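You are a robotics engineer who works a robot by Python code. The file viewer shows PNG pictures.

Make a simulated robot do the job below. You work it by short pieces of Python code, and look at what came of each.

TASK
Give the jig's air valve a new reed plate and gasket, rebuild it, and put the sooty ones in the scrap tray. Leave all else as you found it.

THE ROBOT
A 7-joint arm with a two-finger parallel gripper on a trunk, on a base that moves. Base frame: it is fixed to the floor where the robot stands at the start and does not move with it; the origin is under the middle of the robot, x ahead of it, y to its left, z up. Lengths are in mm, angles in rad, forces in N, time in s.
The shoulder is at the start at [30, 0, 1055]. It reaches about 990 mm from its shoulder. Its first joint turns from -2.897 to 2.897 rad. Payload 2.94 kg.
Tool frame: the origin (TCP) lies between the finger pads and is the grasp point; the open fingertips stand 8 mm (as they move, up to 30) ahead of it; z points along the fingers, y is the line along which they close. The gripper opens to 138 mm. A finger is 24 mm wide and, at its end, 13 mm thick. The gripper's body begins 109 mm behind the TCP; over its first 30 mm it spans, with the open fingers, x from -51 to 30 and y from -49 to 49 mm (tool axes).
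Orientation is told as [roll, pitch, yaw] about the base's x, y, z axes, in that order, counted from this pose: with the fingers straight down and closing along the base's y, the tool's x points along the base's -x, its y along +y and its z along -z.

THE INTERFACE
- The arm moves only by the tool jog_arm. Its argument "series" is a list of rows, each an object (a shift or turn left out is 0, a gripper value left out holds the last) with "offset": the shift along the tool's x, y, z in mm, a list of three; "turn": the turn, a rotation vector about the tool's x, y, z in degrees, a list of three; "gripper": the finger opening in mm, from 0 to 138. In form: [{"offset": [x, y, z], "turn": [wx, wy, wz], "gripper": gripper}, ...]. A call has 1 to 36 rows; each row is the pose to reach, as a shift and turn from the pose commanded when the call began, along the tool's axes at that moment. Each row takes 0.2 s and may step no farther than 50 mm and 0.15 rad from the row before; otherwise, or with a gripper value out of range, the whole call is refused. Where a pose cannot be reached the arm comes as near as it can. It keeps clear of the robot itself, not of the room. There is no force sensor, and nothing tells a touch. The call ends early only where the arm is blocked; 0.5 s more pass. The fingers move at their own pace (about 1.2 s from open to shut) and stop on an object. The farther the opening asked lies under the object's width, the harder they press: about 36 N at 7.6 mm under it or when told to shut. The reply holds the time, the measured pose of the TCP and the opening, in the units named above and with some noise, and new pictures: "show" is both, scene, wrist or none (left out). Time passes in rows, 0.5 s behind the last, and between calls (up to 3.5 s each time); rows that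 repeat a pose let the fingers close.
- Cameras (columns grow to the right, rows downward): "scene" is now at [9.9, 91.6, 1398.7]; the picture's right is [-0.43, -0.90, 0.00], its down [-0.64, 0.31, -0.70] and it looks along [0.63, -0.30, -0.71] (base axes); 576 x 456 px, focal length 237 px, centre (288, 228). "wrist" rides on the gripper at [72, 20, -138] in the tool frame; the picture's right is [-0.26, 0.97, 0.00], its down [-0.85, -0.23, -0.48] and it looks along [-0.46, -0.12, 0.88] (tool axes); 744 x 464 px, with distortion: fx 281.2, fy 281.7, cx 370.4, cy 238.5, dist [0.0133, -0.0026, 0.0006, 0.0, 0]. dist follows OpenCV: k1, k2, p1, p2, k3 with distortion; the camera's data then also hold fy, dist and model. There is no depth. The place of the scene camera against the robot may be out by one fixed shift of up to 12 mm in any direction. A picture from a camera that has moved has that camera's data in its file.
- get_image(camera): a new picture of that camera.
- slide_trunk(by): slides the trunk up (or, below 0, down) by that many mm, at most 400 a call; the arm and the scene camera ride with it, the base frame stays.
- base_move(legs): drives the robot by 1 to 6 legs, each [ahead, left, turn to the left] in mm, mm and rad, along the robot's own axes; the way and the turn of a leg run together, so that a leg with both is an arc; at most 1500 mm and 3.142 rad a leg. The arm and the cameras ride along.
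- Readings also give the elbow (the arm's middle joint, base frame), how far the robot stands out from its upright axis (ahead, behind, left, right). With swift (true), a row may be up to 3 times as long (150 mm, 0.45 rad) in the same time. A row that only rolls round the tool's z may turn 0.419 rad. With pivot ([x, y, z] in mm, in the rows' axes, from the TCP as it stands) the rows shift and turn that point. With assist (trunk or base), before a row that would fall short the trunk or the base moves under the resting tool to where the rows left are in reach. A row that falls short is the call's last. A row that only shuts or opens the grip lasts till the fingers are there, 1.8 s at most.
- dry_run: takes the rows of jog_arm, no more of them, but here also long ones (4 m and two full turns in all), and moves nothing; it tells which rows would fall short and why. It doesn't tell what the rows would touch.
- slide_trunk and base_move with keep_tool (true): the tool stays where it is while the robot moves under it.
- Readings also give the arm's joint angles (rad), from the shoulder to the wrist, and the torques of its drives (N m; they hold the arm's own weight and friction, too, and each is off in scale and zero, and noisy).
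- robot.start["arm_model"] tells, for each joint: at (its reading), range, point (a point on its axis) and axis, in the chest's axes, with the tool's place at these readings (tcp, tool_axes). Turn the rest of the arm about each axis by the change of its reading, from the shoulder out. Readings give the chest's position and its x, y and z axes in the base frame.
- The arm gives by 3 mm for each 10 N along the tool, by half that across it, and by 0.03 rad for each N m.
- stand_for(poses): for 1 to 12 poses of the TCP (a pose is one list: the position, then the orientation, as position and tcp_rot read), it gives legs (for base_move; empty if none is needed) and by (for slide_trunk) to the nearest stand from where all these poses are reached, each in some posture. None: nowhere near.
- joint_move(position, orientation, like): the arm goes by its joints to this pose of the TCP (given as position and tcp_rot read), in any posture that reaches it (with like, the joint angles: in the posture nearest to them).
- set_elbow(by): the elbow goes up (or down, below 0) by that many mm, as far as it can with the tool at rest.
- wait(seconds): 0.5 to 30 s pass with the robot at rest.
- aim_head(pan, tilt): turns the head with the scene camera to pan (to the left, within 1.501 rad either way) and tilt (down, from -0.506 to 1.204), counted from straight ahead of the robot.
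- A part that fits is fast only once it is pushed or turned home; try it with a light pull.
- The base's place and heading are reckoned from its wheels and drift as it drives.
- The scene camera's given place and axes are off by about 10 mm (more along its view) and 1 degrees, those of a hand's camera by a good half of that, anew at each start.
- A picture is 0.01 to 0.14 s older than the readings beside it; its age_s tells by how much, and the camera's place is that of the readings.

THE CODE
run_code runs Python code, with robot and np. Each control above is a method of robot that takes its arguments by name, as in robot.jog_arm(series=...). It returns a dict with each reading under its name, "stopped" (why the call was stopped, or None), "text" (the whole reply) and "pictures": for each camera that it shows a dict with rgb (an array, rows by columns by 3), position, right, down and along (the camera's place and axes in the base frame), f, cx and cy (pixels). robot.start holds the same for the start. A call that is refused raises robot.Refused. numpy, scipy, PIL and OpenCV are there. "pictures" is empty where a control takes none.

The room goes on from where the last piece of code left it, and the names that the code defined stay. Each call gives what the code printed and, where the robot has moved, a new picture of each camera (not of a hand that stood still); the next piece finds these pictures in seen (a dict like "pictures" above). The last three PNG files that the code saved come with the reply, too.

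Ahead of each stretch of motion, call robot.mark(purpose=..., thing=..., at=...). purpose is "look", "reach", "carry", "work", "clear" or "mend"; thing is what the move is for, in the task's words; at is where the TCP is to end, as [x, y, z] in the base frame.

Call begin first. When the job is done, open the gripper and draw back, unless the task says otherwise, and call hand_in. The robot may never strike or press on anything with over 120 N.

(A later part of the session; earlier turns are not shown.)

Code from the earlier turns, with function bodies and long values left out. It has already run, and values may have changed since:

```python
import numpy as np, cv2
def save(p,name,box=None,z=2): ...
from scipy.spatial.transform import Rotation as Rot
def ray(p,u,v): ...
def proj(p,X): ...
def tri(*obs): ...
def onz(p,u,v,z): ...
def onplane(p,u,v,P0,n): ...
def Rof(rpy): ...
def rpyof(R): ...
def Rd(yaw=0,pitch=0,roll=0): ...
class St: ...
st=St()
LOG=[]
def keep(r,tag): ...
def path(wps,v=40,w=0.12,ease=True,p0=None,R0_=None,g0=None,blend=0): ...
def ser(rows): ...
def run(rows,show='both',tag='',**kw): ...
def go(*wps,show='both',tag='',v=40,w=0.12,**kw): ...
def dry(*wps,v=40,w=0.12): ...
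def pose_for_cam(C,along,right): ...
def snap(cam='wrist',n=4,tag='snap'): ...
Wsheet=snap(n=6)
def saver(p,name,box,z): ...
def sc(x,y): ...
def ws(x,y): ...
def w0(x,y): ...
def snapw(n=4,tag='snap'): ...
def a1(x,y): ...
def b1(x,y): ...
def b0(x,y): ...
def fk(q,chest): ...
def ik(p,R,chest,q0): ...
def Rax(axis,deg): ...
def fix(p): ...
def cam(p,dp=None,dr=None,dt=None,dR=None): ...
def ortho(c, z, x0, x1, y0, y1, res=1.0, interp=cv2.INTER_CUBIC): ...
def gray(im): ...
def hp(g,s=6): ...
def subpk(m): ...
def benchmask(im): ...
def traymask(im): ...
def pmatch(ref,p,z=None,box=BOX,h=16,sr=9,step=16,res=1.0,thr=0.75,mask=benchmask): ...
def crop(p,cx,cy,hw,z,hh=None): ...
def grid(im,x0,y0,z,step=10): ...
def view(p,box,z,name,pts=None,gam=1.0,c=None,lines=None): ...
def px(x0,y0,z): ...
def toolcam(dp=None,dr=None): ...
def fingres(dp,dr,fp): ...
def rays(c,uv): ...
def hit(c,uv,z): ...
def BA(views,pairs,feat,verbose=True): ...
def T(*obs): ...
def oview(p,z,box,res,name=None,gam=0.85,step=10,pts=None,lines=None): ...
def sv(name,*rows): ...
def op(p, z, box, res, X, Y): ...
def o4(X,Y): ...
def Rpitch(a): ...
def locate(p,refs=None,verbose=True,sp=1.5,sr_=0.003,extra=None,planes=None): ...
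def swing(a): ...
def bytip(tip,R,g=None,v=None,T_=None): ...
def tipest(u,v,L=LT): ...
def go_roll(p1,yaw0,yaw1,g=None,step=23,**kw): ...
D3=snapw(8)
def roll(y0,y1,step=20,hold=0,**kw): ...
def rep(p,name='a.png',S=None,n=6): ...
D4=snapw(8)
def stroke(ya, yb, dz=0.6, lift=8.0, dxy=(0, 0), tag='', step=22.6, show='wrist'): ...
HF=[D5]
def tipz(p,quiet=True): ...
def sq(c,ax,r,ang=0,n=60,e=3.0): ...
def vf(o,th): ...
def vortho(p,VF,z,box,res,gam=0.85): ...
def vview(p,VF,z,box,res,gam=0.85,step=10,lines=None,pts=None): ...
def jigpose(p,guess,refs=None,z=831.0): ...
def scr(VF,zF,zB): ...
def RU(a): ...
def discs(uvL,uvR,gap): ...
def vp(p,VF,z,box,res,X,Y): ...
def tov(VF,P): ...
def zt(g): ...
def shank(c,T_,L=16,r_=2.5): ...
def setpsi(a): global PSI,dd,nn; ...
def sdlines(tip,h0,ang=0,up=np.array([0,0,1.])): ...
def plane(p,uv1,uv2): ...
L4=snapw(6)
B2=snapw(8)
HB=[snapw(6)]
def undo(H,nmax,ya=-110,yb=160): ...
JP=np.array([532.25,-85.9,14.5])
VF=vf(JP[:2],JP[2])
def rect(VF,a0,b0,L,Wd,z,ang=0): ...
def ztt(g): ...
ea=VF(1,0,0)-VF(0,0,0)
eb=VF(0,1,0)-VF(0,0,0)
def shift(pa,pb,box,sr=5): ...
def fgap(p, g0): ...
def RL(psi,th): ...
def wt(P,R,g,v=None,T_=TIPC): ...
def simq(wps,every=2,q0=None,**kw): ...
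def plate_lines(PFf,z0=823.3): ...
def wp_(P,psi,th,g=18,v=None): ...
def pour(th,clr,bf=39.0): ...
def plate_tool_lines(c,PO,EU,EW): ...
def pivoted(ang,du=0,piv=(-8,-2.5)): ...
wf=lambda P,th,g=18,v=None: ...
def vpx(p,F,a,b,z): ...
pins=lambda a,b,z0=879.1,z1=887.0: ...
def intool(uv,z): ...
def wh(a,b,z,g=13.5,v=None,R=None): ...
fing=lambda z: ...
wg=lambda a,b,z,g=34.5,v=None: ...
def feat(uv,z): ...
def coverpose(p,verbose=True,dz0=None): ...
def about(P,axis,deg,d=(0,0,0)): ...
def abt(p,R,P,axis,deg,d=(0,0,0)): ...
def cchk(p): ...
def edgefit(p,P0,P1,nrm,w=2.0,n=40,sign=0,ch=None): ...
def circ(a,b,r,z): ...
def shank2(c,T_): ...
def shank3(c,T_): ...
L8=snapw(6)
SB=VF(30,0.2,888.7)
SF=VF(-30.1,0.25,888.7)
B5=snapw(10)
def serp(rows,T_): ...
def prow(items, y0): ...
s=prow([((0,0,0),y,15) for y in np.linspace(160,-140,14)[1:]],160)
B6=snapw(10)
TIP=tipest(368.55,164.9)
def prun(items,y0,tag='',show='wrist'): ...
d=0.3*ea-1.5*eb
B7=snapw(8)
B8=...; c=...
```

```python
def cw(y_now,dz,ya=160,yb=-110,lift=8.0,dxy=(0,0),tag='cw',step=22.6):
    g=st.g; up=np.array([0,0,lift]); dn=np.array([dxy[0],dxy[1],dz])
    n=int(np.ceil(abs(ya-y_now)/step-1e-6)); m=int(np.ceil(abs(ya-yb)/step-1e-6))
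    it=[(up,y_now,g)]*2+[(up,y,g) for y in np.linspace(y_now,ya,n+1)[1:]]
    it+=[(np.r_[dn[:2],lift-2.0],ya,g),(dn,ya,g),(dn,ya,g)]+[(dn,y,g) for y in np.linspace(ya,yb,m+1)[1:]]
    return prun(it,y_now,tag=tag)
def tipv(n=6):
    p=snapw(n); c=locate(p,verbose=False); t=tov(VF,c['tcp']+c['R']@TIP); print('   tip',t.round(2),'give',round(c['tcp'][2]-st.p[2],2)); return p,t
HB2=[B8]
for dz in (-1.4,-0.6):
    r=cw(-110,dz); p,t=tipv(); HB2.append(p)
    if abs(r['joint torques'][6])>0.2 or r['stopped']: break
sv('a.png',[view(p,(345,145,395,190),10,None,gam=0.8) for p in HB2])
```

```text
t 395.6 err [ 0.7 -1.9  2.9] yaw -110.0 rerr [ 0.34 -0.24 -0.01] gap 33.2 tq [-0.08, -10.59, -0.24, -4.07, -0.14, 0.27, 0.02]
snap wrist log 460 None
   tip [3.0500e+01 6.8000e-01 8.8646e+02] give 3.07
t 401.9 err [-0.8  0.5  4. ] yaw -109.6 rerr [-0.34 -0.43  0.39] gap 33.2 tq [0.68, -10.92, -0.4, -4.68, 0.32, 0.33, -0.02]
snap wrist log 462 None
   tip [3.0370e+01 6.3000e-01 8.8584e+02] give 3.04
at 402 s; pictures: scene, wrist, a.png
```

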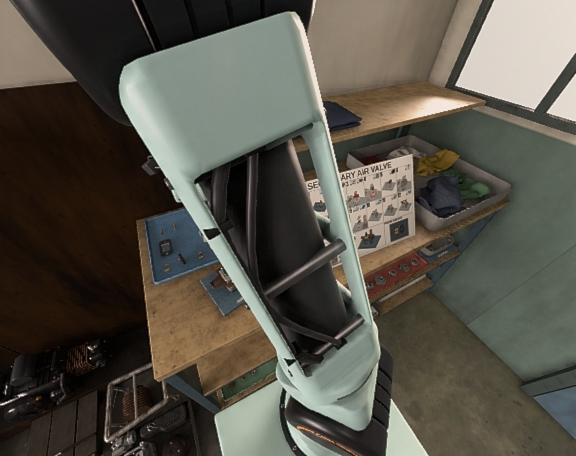

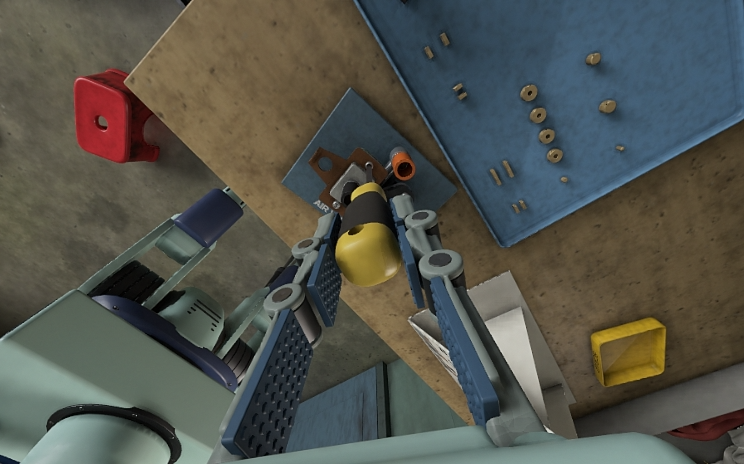

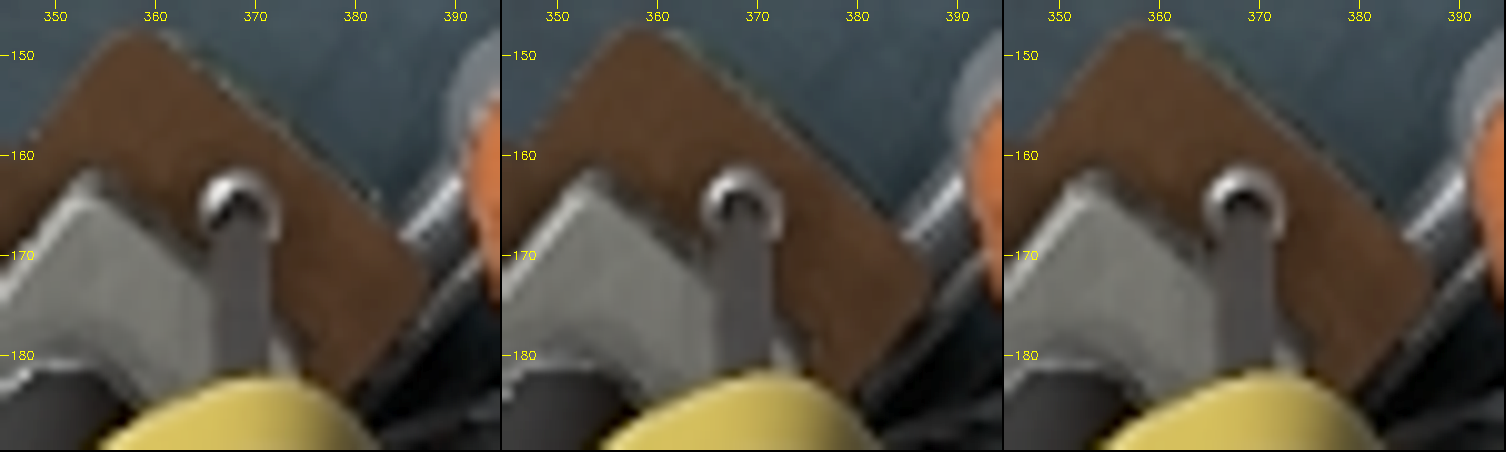

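```python
print(st.last['joint angles'],st.last['elbow'] if 'elbow' in st.last else [k for k in st.last])
def blob(p):
    im=cv2.resize(p['rgb'][170:300,320:420],None,fx=6,fy=6,interpolation=cv2.INTER_CUBIC).astype(float)+4
    s=((im[...,0]+im[...,1])/2-im[...,2])/((im[...,0]+im[...,1])/2+im[...,2])
    m=(s>0.30).astype(np.uint8); m=cv2.morphologyEx(m,cv2.MORPH_OPEN,np.ones((9,9),np.uint8))
    n,lab,stt,cen=cv2.connectedComponentsWithStats(m); k=lab[int((255-170)*6),int((368-320)*6)]
    return stt[k,:4]/6+[320,170,0,0],stt[k,4]/36,cen[k]/6+[320,170]
for nm,p in (('HB0',HB[0]),('HB-1',HB[-1]),('B2',B2),('B7',B7),('B6',B6),('B5',B5),('L4',L4),('L8',L8)):
    print(nm,*[np.round(v,2) for v in blob(p)])
for p in HB+[B2]:
    c=cam(p); print(np.degrees(rpyof(c['R']))[2].round(0),(c['tcp']+c['R']@[0,0,181.5]).round(2))
for p in HF+[D3,D4]:
    c=cam(p); print('F',np.degrees(rpyof(c['R']))[2].round(0),(c['tcp']+c['R']@[0,0,181.5]).round(2))
```

```text
[-0.726, 0.295, -0.641, 1.881, 0.197, 1.023, 1.918] [243.5, -83.2, 1490.6]
HB0 [335.33 219.5   64.33  64.5 ] 2943.06 [368.51 250.62]
HB-1 [335.33 219.    64.33  64.5 ] 2972.78 [368.58 250.25]
B2 [333.5  220.67  66.    63.17] 3005.92 [366.94 253.01]
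B7 [336.83 222.17  64.17  64.33] 2932.25 [369.87 252.81]
B6 [336.67 222.33  64.33  64.17] 2931.75 [369.84 252.76]
B5 [336.83 222.17  64.17  64.33] 2927.39 [369.92 252.65]
L4 [333.67 221.83  74.83  72.  ] 3813.33 [369.4  259.51]
L8 [334.5  223.67  73.17  72.67] 3711.86 [369.95 260.7 ]
159.0 [562.52 -77.63 885.97]
159.0 [562.57 -77.63 886.57]
160.0 [562.45 -77.69 887.21]
159.0 [562.45 -77.67 887.78]
160.0 [562.54 -77.71 888.35]
160.0 [562.41 -78.34 888.64]
-133.0 [560.55 -77.2  886.26]
F 160.0 [505.52 -88.64 886.26]
F 160.0 [505.49 -88.62 886.86]
F 160.0 [505.43 -88.46 887.42]
F 160.0 [504.66 -88.18 887.82]
F 160.0 [505.29 -88.33 888.44]
F 159.0 [505.94 -88.53 888.93]
F 158.0 [503.78 -90.01 886.8 ]
F -133.0 [504.01 -88.88 886.8 ]
F -44.0 [503.99 -90.17 885.78]
at 402 s; pictures: none, as the robot has not moved
```

```python
def rewind(y_now,dz,ya=160,lift=8.0,dxy=(0,0),tag='rew',step=22.6):
    g=st.g; up=np.array([0,0,lift]); dn=np.array([dxy[0],dxy[1],dz])
    n=int(np.ceil(abs(ya-y_now)/step-1e-6))
    it=[(up,y_now,g)]*2+[(up,y,g) for y in np.linspace(y_now,ya,n+1)[1:]]+[(np.r_[dn[:2],lift-2.0],ya,g),(dn,ya,g)]
    return prun(it,y_now,tag=tag)
def turn(y0,y1,step=22.6,tag='turn'):
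    n=int(np.ceil(abs(y1-y0)/step-1e-6))
    return prun([((0,0,0),y,st.g) for y in np.linspace(y0,y1,n+1)[1:]],y0,tag=tag)
r=rewind(-110,-0.6); p,t=tipv(); HB2.append(p); YAW=160
free=(t[2]-885.45)/0.8*360; print('free deg',free)
y1=max(-110,160-max(45,22.5*np.floor(free/22.5)))
r=turn(160,y1); YAW=y1; p,t=tipv(); HB2.append(p)
sv('a.png',[view(p,(345,145,395,190),10,None,gam=0.8) for p in HB2[-2:]])
```

```text
t 405.6 err [-0.  -1.8  3.9] yaw 160.0 rerr [ 0.32 -0.12 -0.03] gap 33.2 tq [0.65, -11.11, 0.87, -3.83, -0.15, -0.16, 0.02]
snap wrist log 464 None
   tip [ 3.0530e+01 -4.5000e-01  8.8596e+02] give 3.76
free deg 231.69317861427885
t 408.0 err [-1.  -1.9  3.5] yaw -65.3 rerr [ 0.1  -0.21 -0.26] gap 33.2 tq [0.13, -10.93, -0.38, -3.89, -0.06, 0.33, 0.04]
snap wrist log 466 None
   tip [ 29.97   1.05 885.39] give 3.19
at 408 s; pictures: scene, wrist, a.png
```

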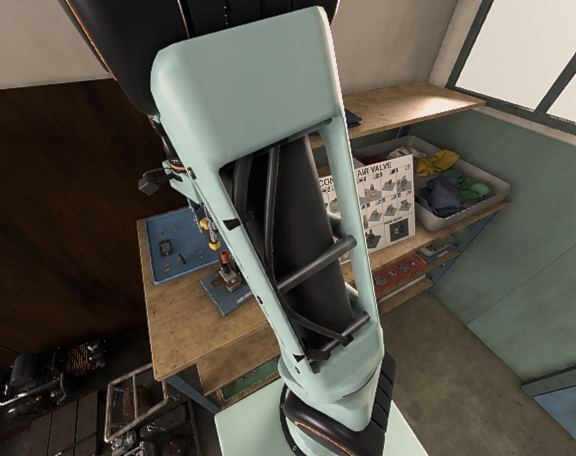

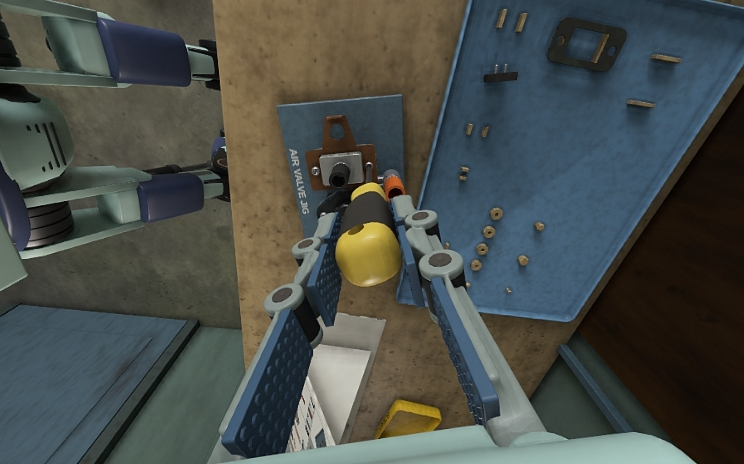

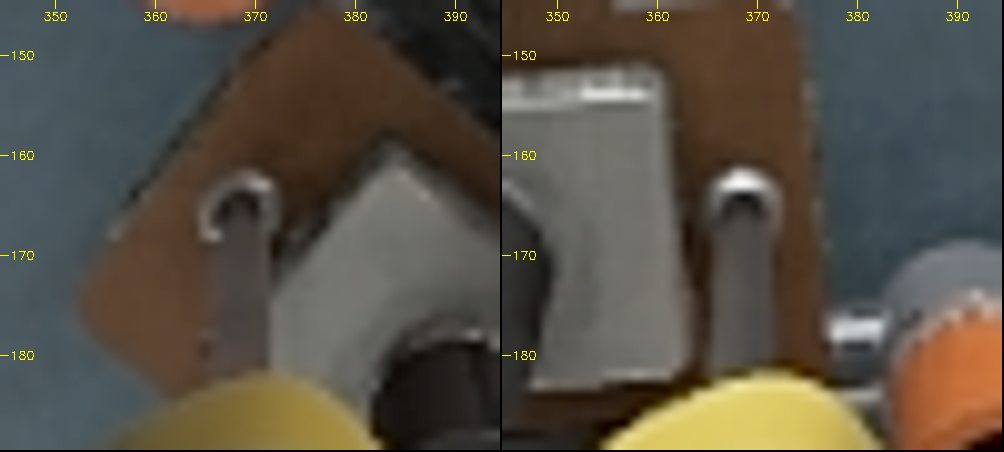

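```python
def creep(maxdeg,seg=45,thr=0.17):
    global YAW
    done=0
    while done<maxdeg:
        if YAW<=-110+1e-6:
            r=rewind(YAW,-0.3); YAW=160
        y1=max(-110,YAW-seg); r=turn(YAW,y1); done+=YAW-y1; YAW=y1
        if abs(r['joint torques'][6])>thr or r['stopped']: print('torque up'); return True
    return False
hitS=creep(45); p,t=tipv()
if not hitS: hitS=creep(180); p,t=tipv()
HB2.append(p); jigpose(p,JP)
sv('a.png',[view(p,(320,130,420,300),5,None,gam=0.8) for p in HB2[-2:]])
```

```text
t 408.8 err [-0.2 -0.7  3.6] yaw -110.1 rerr [-0.17 -0.3  -0.07] gap 33.2 tq [0.49, -10.09, -0.65, -4.44, 0.07, 0.28, -0.01]
snap wrist log 468 None
   tip [3.0670e+01 8.5000e-01 8.8529e+02] give 3.1
t 412.2 err [-1.4 -1.1  3.2] yaw 159.9 rerr [-0.01 -0.18 -0.09] gap 33.2 tq [1.05, -11.84, 0.52, -4.2, -0.2, 0.06, -0.01]
t 413.2 err [-0.3 -1.2  3. ] yaw 114.9 rerr [ 0.09 -0.34 -0.06] gap 33.2 tq [-0.15, -11.98, 0.15, -4.44, -0.2, 0.02, 0.03]
t 414.0 err [ 0.7 -1.6  2.9] yaw 70.1 rerr [ 0.38 -0.14  0.13] gap 33.2 tq [0.04, -11.51, 0.59, -4.56, -0.09, -0.02, 0.09]
t 414.8 err [ 0.2 -0.7  2.7] yaw 25.2 rerr [-0.26 -0.12  0.15] gap 33.2 tq [0.18, -11.03, -0.06, -4.29, 0.0, 0.33, 0.01]
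t 415.6 err [-0.7 -1.9  2.6] yaw -19.7 rerr [ 0.17 -0.37  0.29] gap 33.2 tq [0.15, -10.48, -0.03, -4.88, 0.09, 0.26, 0.04]
snap wrist log 474 None
   tip [2.9180e+01 6.7000e-01 8.8495e+02] give 3.04
jig [531.98 -86.24  14.42] 61 0.12
at 416 s; pictures: scene, wrist, a.png
```

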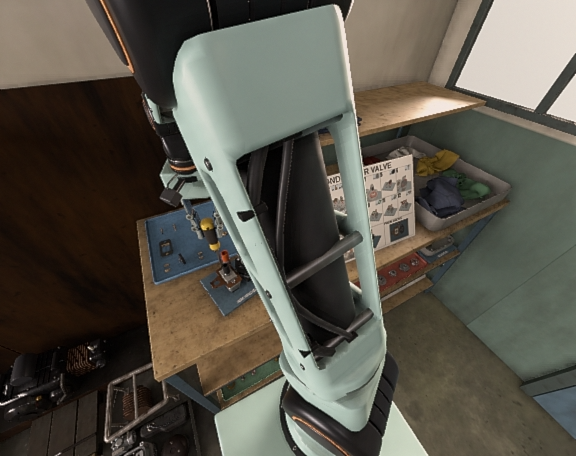

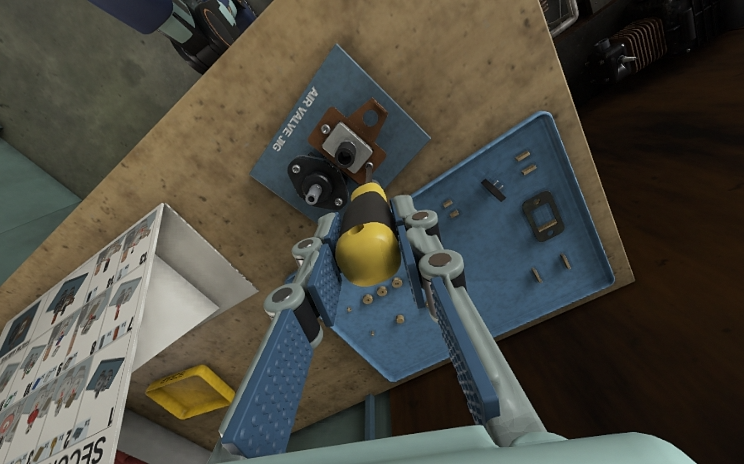

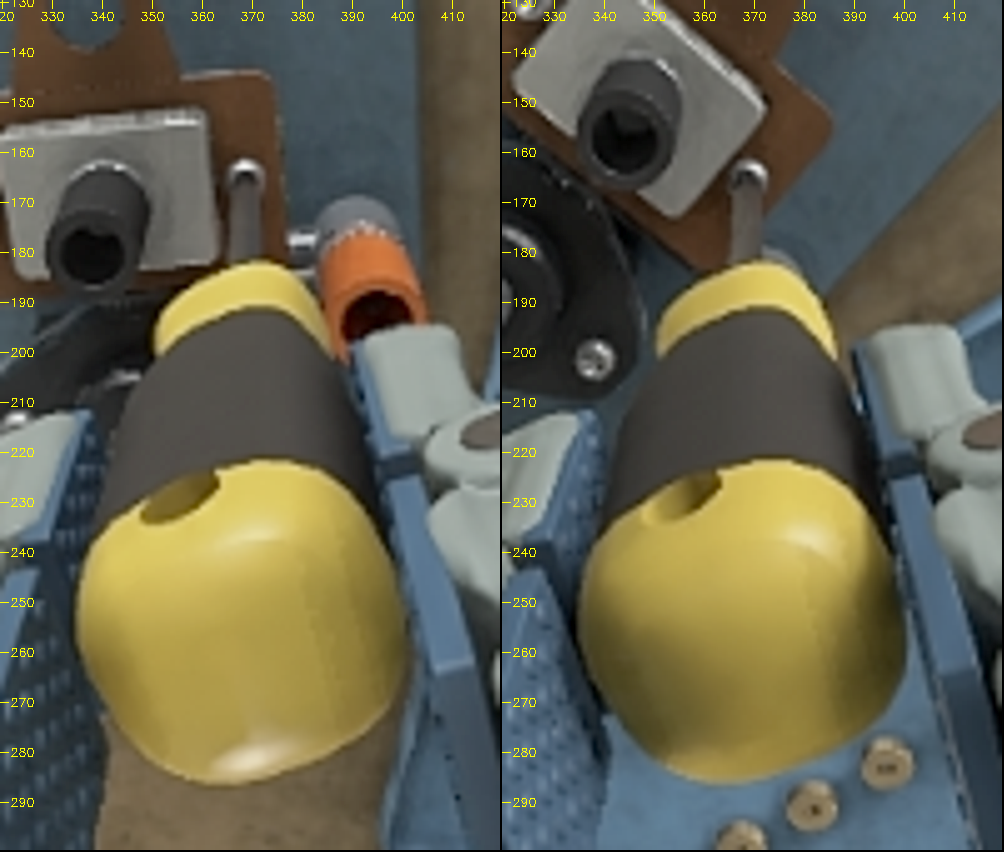

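```python
hitS=creep(90); p,t=tipv()
if not hitS: hitS=creep(135); p,t=tipv()
HB2.append(p); jigpose(p,JP); print(YAW)
sv('a.png',[view(p,(320,130,420,300),5,None,gam=0.8) for p in HB2[-2:]])
```

```text
t 416.5 err [-1.5 -1.3  4.1] yaw -65.1 rerr [ 0.22 -0.34 -0.09] gap 33.2 tq [0.4, -11.21, -0.68, -4.99, -0.11, 0.29, 0.0]
t 417.4 err [-1.6 -1.3  3.4] yaw -110.3 rerr [ 0.21 -0.75 -0.3 ] gap 33.2 tq [-0.15, -10.49, -1.03, -4.78, -0.03, 0.37, -0.02]
snap wrist log 477 None
   tip [ 30.69   0.89 884.72] give 2.83
t 420.9 err [-0.3 -0.   2.7] yaw 160.0 rerr [ 0.08 -0.27 -0.03] gap 33.2 tq [0.3, -11.55, 0.78, -4.46, -0.01, 0.18, 0.01]
t 421.7 err [-0.5 -1.1  3.6] yaw 115.1 rerr [ 0.27 -0.44  0.11] gap 33.2 tq [-0.15, -11.72, 0.43, -4.7, -0.1, 0.05, 0.07]
t 422.6 err [-0.8 -1.4  3.4] yaw 70.4 rerr [ 0.42 -0.7   0.36] gap 33.2 tq [0.53, -10.33, 0.2, -4.38, -0.01, 0.58, 0.14]
t 423.5 err [-1.3 -1.8  4.5] yaw 25.4 rerr [ 0.24 -0.52  0.44] gap 33.2 tq [0.36, -10.31, 0.06, -4.23, 0.07, 0.34, 0.16]
snap wrist log 482 None
   tip [ 2.8940e+01 -1.7000e-01  8.8451e+02] give 2.9
jig [531.96 -85.9   14.44] 75 0.17
25
at 423 s; pictures: scene, wrist, a.png
```

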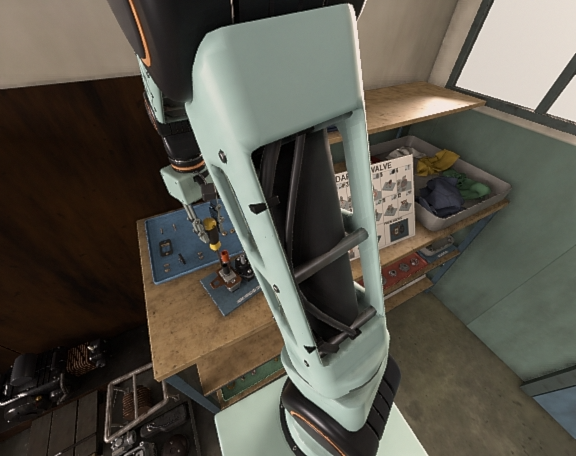

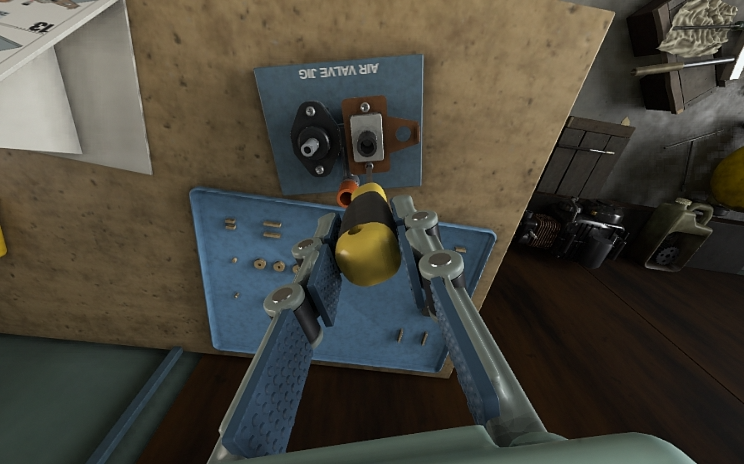

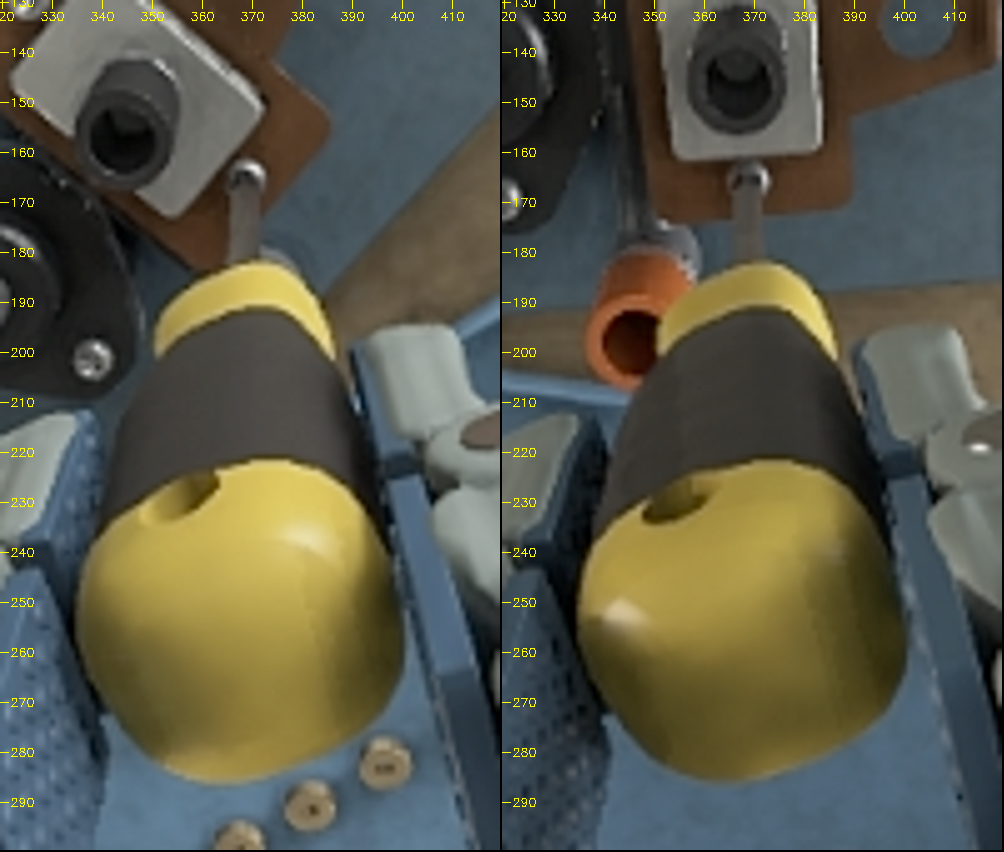

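```python
robot.mark(purpose='work',thing='far cover screw: tighten it',at=st.p.tolist())
for k in range(6):
    r=turn(YAW,YAW-22.5); YAW-=22.5
    if abs(r['joint torques'][6])>0.4 or r['stopped'] or YAW<=-110: break
p,t=tipv(); HB2.append(p); jigpose(p,JP); print(YAW)
sv('a.png',[view(p,(320,130,420,300),5,None,gam=0.8) for p in HB2[-2:]])
```

```text
t 424.2 err [-2.  -2.3  1.7] yaw 2.8 rerr [ 0.08 -0.57  0.25] gap 33.2 tq [0.72, -10.96, -0.2, -4.43, 0.23, 0.19, 0.19]
t 424.8 err [-0.3  0.3  3. ] yaw -19.6 rerr [-0.26 -0.39  0.4 ] gap 33.2 tq [0.52, -11.21, -0.6, -4.48, -0.03, 0.11, 0.22]
t 425.4 err [-0.9 -0.7  2.4] yaw -42.2 rerr [ 0.15 -0.52  0.33] gap 33.2 tq [0.58, -10.47, -0.66, -4.75, -0.07, 0.07, 0.2]
t 426.1 err [-0.4 -0.6  2.4] yaw -64.1 rerr [ 0.2  -0.41  0.89] gap 33.2 tq [0.85, -10.15, -0.41, -4.36, 0.21, 0.35, 0.35]
t 426.7 err [ 0.6 -1.4  2.5] yaw -86.3 rerr [ 0.41 -0.15  1.15] gap 33.2 tq [1.16, -10.91, -0.8, -3.93, 0.21, 0.16, 0.46]
snap wrist log 488 None
   tip [ 30.31   1.24 884.33] give 2.74
jig [531.38 -86.32  14.41] 35 0.16
-87.5
at 427 s; pictures: scene, wrist, a.png
```

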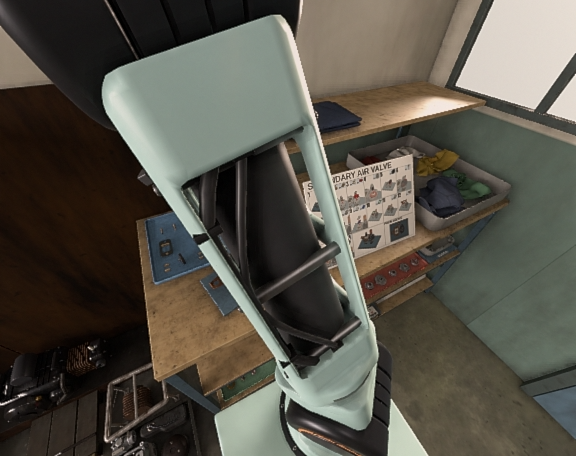

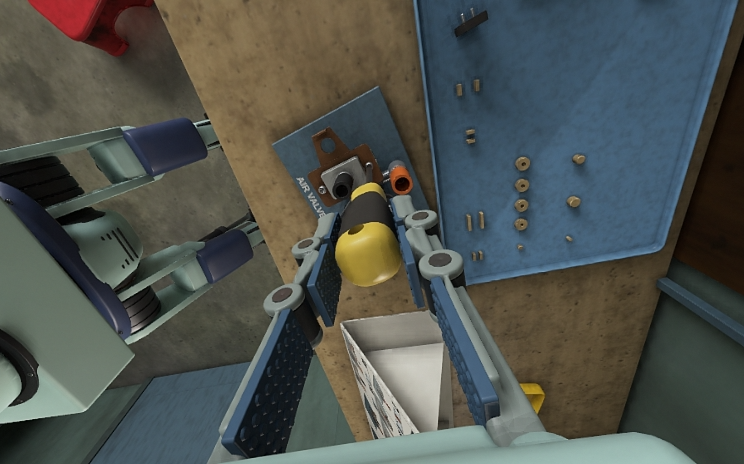

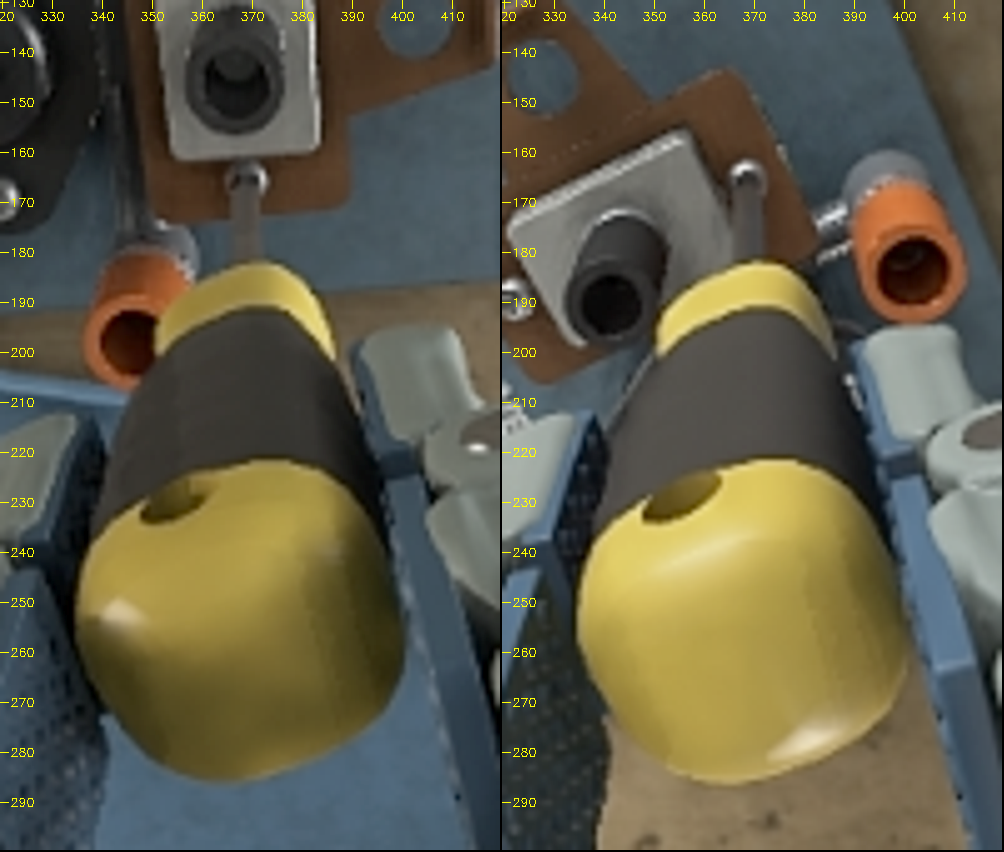

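```python
saver(Wsheet,'a.png',(100,0,580,290),3.2)
saver(Wsheet,'b.png',(135,0,550,110),4)
```

```text
at 427 s; pictures: a.png, b.png
```

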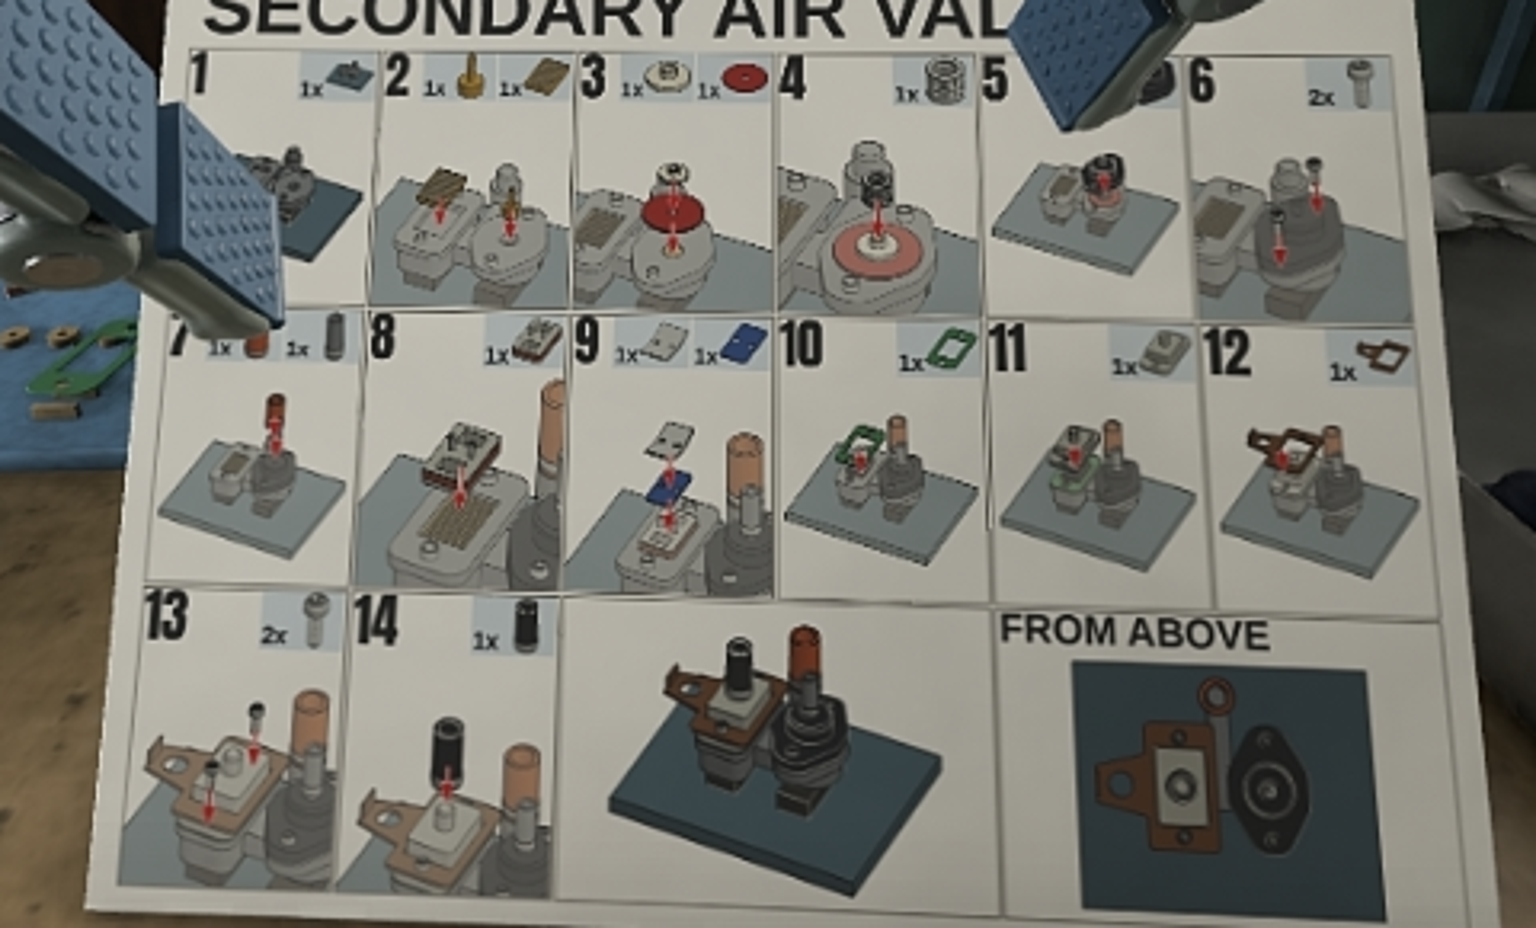

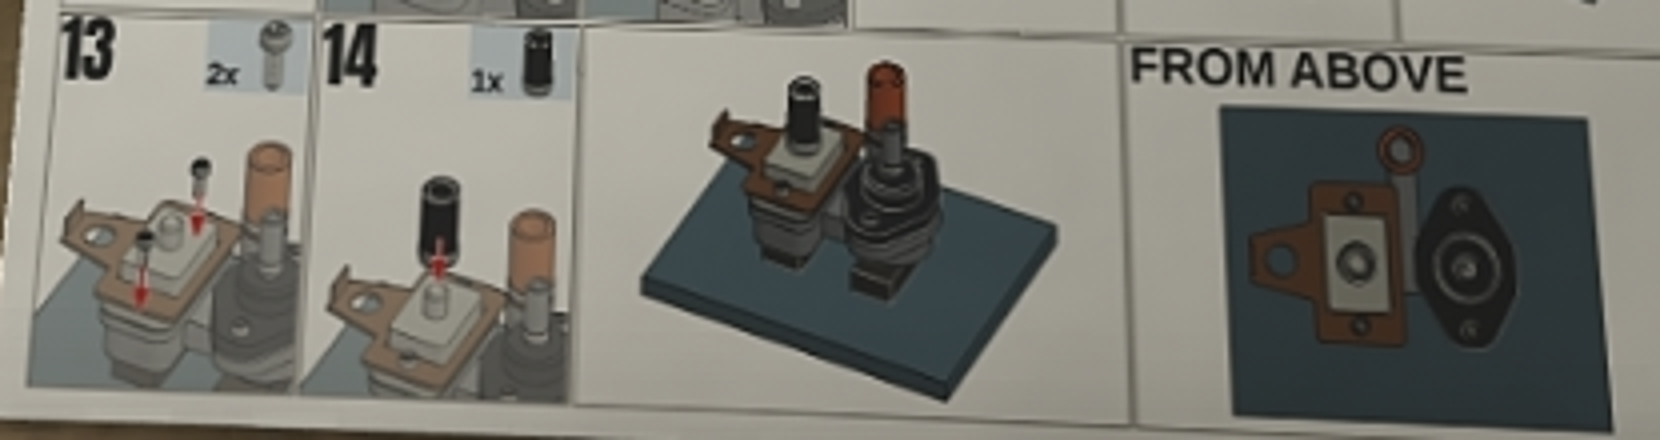

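```python
for k in range(3):
    r=turn(YAW,YAW-15); YAW-=15
    if abs(r['joint torques'][6])>0.66 or r['stopped']: break
p,t=tipv(); HB2.append(p); jigpose(p,JP); print(YAW,r['joint angles'])
sv('a.png',[view(p,(320,130,420,300),5,None,gam=0.8) for p in HB2[-2:]])
```

```text
t 427.3 err [ 0.4 -1.6  2.5] yaw -101.5 rerr [ 0.44 -0.39  0.97] gap 33.2 tq [0.53, -10.98, -1.09, -4.35, 0.18, 0.34, 0.6]
t 428.0 err [-1.4 -2.1  2.9] yaw -116.4 rerr [ 0.31 -0.28  1.07] gap 33.2 tq [0.61, -11.08, -1.9, -4.01, 0.07, 0.3, 0.71]
snap wrist log 491 None
   tip [3.0670e+01 7.9000e-01 8.8428e+02] give 2.69
jig [531.24 -86.26  14.45] 30 0.23
-117.5 [-0.833, 0.33, -0.789, 1.885, 0.276, 1.033, 1.958]
at 428 s; pictures: scene, wrist, a.png
```

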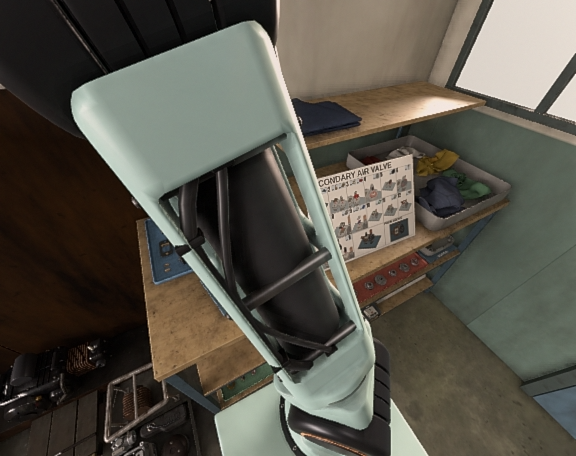

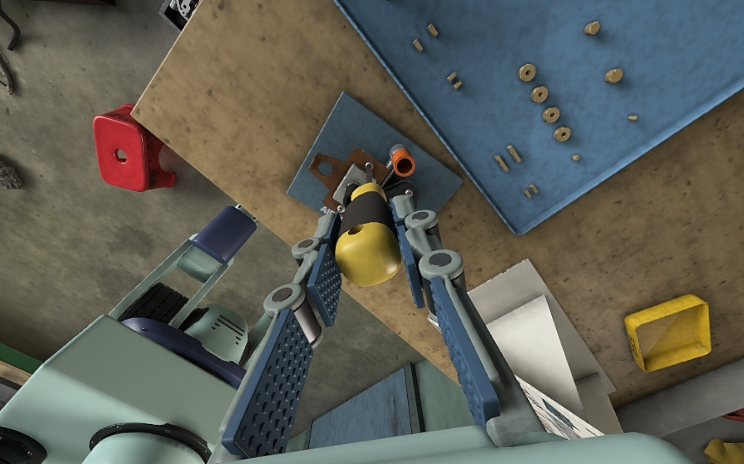

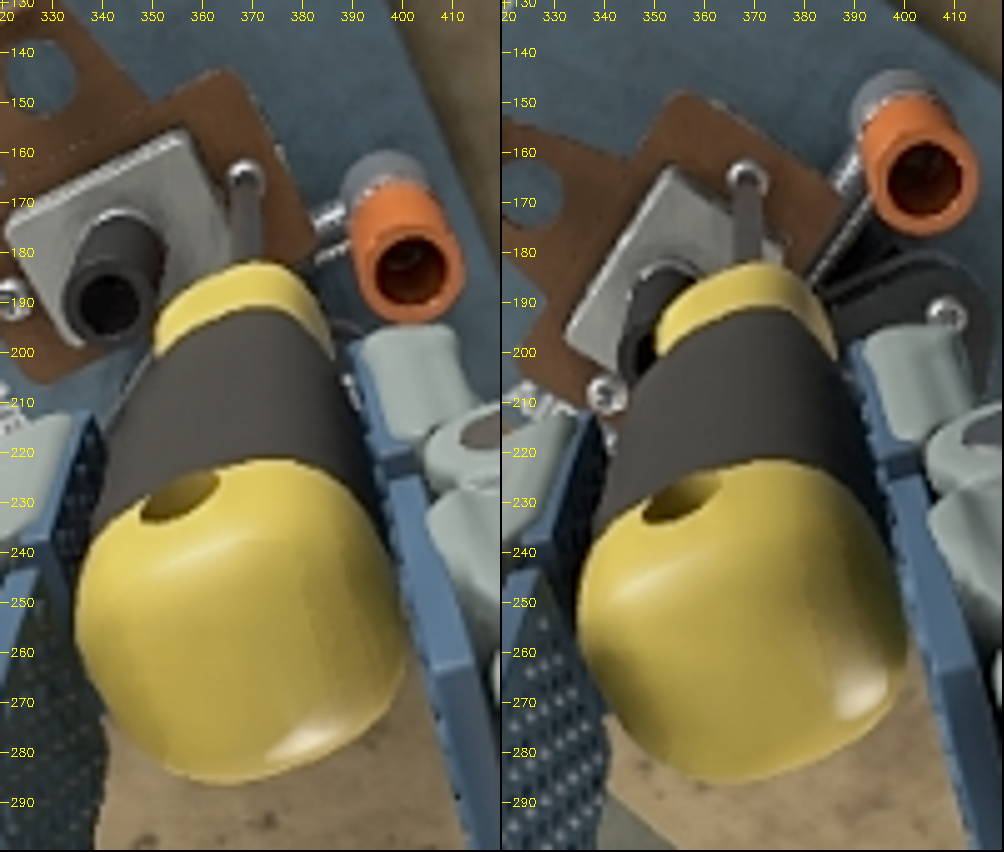

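```python
t0=st.p+st.R@TIP; print('cmd tip',tov(VF,t0).round(2))
a0,b0,z0=tov(VF,t0)
robot.mark(purpose='carry',thing='screwdriver to the near cover screw',at=(SF+[0,0,185]).tolist())
y0=YAW
r=prun([((0,0,0),y0+2.5,15),((0,0,5),y0+2.5,15),((0,0,14),y0+2.5,15)],y0,show='none'); y0+=2.5
t0=st.p+st.R@TIP
ks=np.linspace(0,1,14)[1:]
key=np.array([[0,a0,b0,z0+14],[0.15,a0,b0+1,922],[0.31,a0-8,b0+3,944],[0.5,0+a0-30,b0+4,950],[0.69,a0-52,b0+3,944],[0.85,a0-60.1,b0+1,922],[1,a0-60.1,b0,900]])
it=[(VF(*[np.interp(k,key[:,0],key[:,j]) for j in (1,2,3)])-t0,y0+(160-y0)*k,15) for k in ks]
it+=[(VF(a0-60.1,b0,894)-t0,160,15),(VF(a0-60.1,b0,891.5)-t0,160,15)]
s=prow(it,y0)
r=robot.jog_arm(series=s,pivot=TIP.tolist(),swift=True,show='wrist'); st.last=r; print(r['stopped'],r['joint angles'])
st.R=Rd(160); st.p=t0+it[-1][0]-st.R@TIP; YAW=160
p,t=tipv(10); c=cam(p); HF2=[p]
sv('a.png',[view(p,(350,150,385,185),18,None,gam=0.8,pts=[SF,c['tcp']+c['R']@TIP]),view(p,(350,150,385,185),18,None,gam=0.8)])
```

```text
cmd tip [ 29.45   1.38 881.6 ]
t 429.1 err [-1.6 -1.6  1. ] yaw -115.2 rerr [-0.13  0.25 -0.16] gap 33.2 tq [0.77, -11.93, -0.87, -6.52, 0.09, 0.16, -0.05]
None [-0.44, 0.087, -0.302, 2.073, 0.035, 0.981, -2.672]
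snap wrist log 492 None
   tip [-3.1020e+01 -4.5000e-01  8.9116e+02] give -0.34
at 432 s; pictures: scene, wrist, a.png
```

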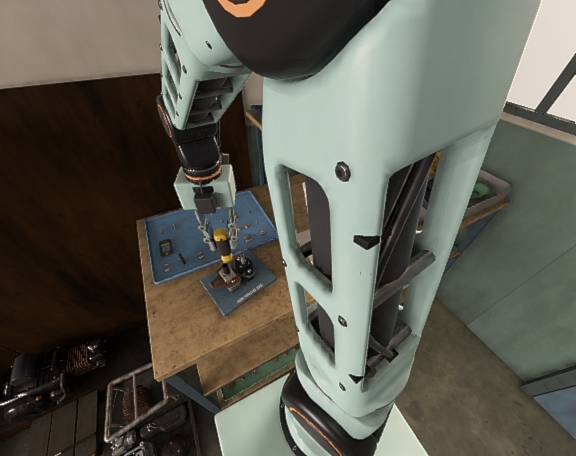

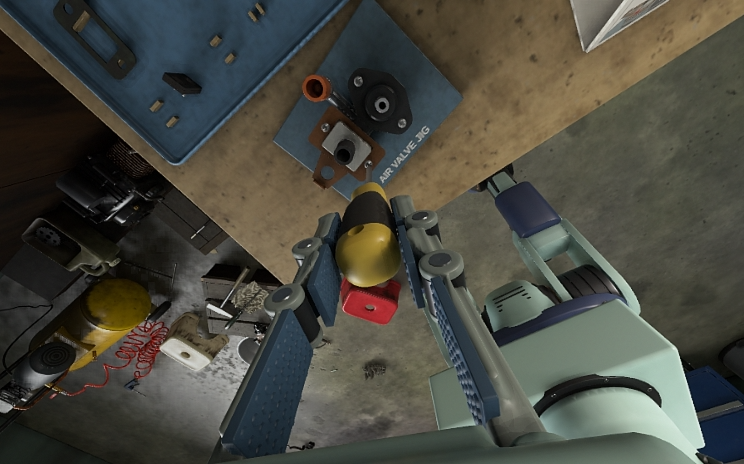

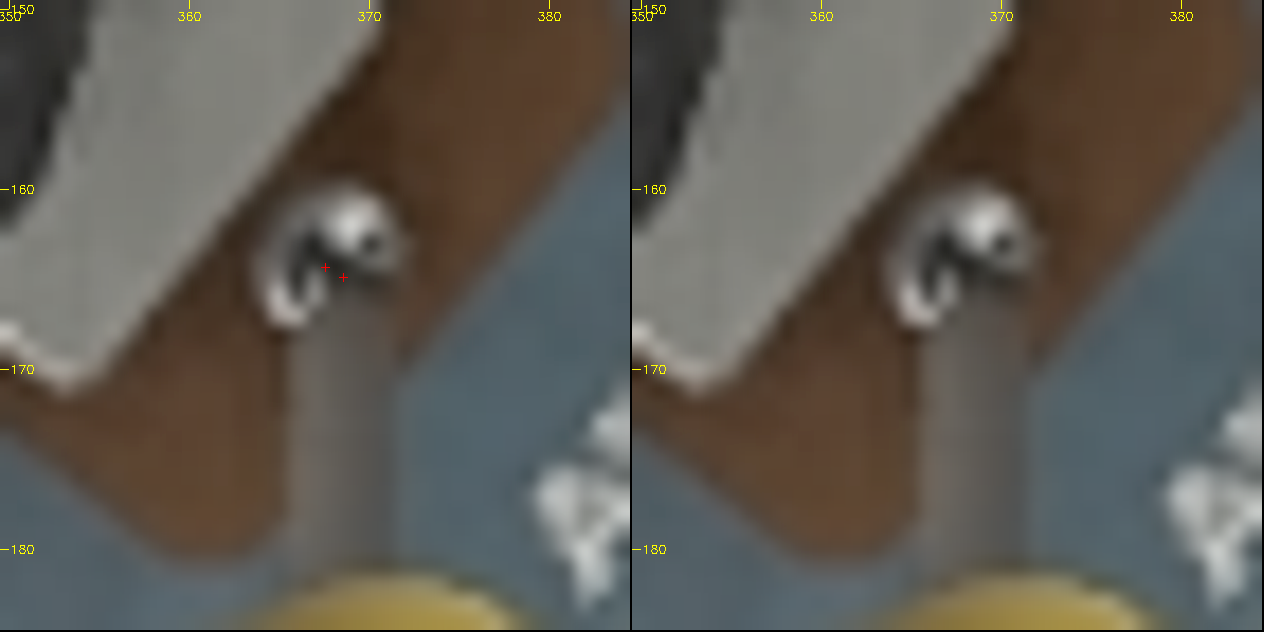

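```python
robot.mark(purpose='work',thing='near cover screw: screw it in',at=(SF+[0,0,178]).tolist())
d=1.0*ea+0.4*eb
r=prun([(d+[0,0,-0.5],160,15),(d+[0,0,-3.5],160,15),(d+[0,0,-6.7],160,15)],160,tag='inF2')
p,t=tipv(); HF2.append(p)
r=turn(160,-110); YAW=-110; p,t=tipv(); HF2.append(p); zprev=t[2]
for k in range(2):
    give=cam(p)['tcp'][2]-st.p[2]
    r=cw(-110,float(np.clip(give-3.0,-1,0.6))-0.6); p,t=tipv(); HF2.append(p)
    if abs(r['joint torques'][6])>0.15 or r['stopped'] or abs(zprev-t[2]-0.6)>0.3: print('check'); break
    zprev=t[2]
sv('a.png',[view(p,(345,145,395,190),8,None,gam=0.8) for p in HF2[1:]])
```

```text
t 433.2 err [-0.5 -1.4  2.8] yaw 159.7 rerr [ 0.2  -0.13 -0.26] gap 33.2 tq [-0.14, -8.24, 0.91, -4.78, 0.02, -0.19, 0.03]
snap wrist log 494 None
   tip [-2.9950e+01  4.0000e-02  8.8758e+02] give 2.77
t 436.0 err [-1.3 -1.4  2.2] yaw -109.8 rerr [-0.17 -0.12  0.16] gap 33.2 tq [0.46, -8.43, -0.04, -5.03, 0.19, 0.22, 0.0]
snap wrist log 496 None
   tip [-2.9910e+01  6.4000e-01  8.8706e+02] give 2.27
t 442.3 err [-1.5 -0.9  3.8] yaw -110.0 rerr [-0.02 -0.05  0.05] gap 33.2 tq [0.63, -8.05, 0.01, -4.6, 0.12, -0.37, -0.01]
snap wrist log 498 None
   tip [-2.9950e+01  5.4000e-01  8.8654e+02] give 3.08
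t 448.5 err [-0.4 -1.6  4.3] yaw -109.7 rerr [-0.09 -0.09  0.34] gap 33.2 tq [0.13, -7.89, 0.27, -4.98, -0.04, -0.3, 0.01]
snap wrist log 500 None
   tip [-29.62   0.95 885.84] give 2.9
at 448 s; pictures: scene, wrist, a.png
```

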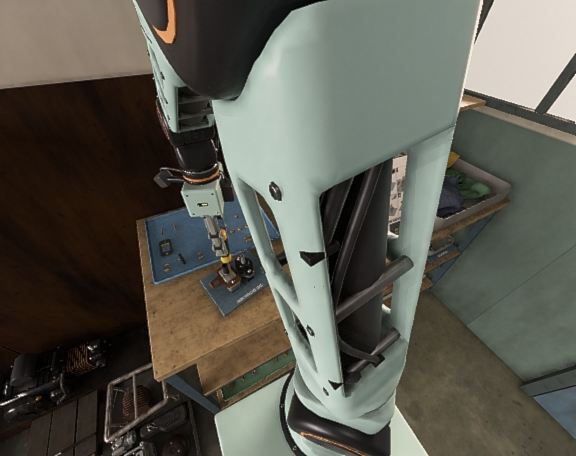

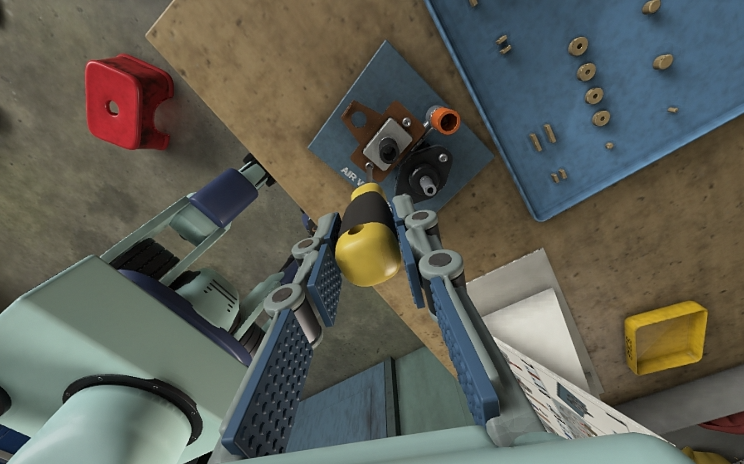

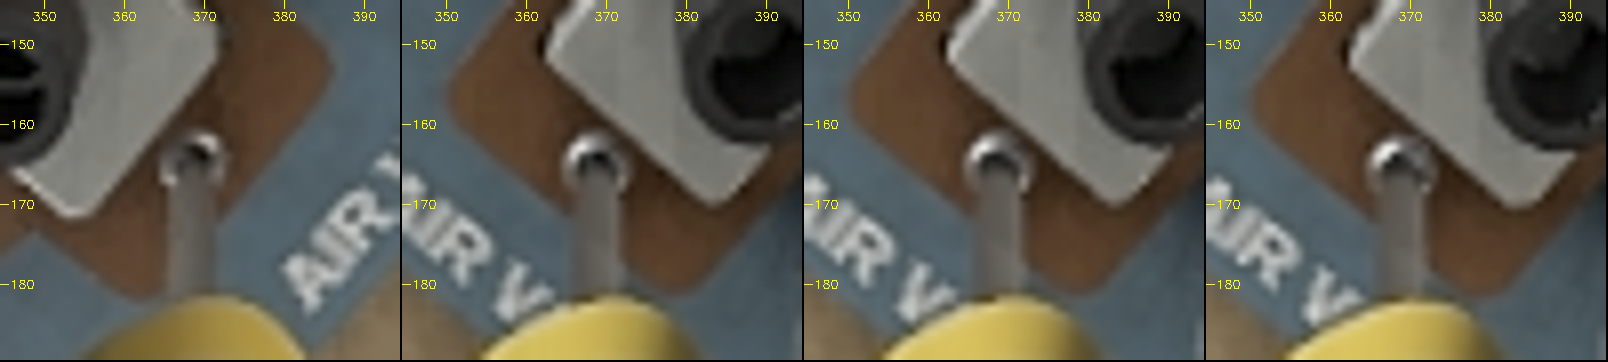

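```python
ok=True
for k in range(2):
    r=cw(-110,-0.6); p,t=tipv(); HF2.append(p)
    if abs(r['joint torques'][6])>0.15 or r['stopped']: print('check'); ok=False; break
if ok:
    r=cw(-110,-0.4,yb=2.5); YAW=2.5; p,t=tipv(); HF2.append(p)
jigpose(p,JP)
sv('a.png',[view(p,(345,145,395,190),8,None,gam=0.8) for p in HF2[-3:]])
```

```text
t 454.8 err [-1.9 -1.6  3.4] yaw -110.4 rerr [-0.03 -0.23 -0.41] gap 33.2 tq [0.02, -8.36, 0.28, -5.04, 0.15, -0.19, 0.07]
snap wrist log 502 None
   tip [-2.9800e+01  8.1000e-01  8.8526e+02] give 2.92
t 461.0 err [-0.4 -0.3  2.7] yaw -109.7 rerr [ 0.03 -0.07  0.34] gap 33.2 tq [0.64, -7.47, -0.14, -4.18, 0.16, -0.27, -0.01]
snap wrist log 504 None
   tip [-29.67   1.05 884.66] give 2.92
t 466.2 err [-1.2 -1.4  3.4] yaw 2.6 rerr [0.05 0.06 0.14] gap 33.2 tq [-0.42, -7.85, 0.87, -3.91, 0.42, 0.17, 0.15]
snap wrist log 506 None
   tip [-3.1130e+01 -1.5000e-01  8.8424e+02] give 2.89
jig [532.35 -85.93  14.48] 92 0.14
at 466 s; pictures: scene, wrist, a.png
```

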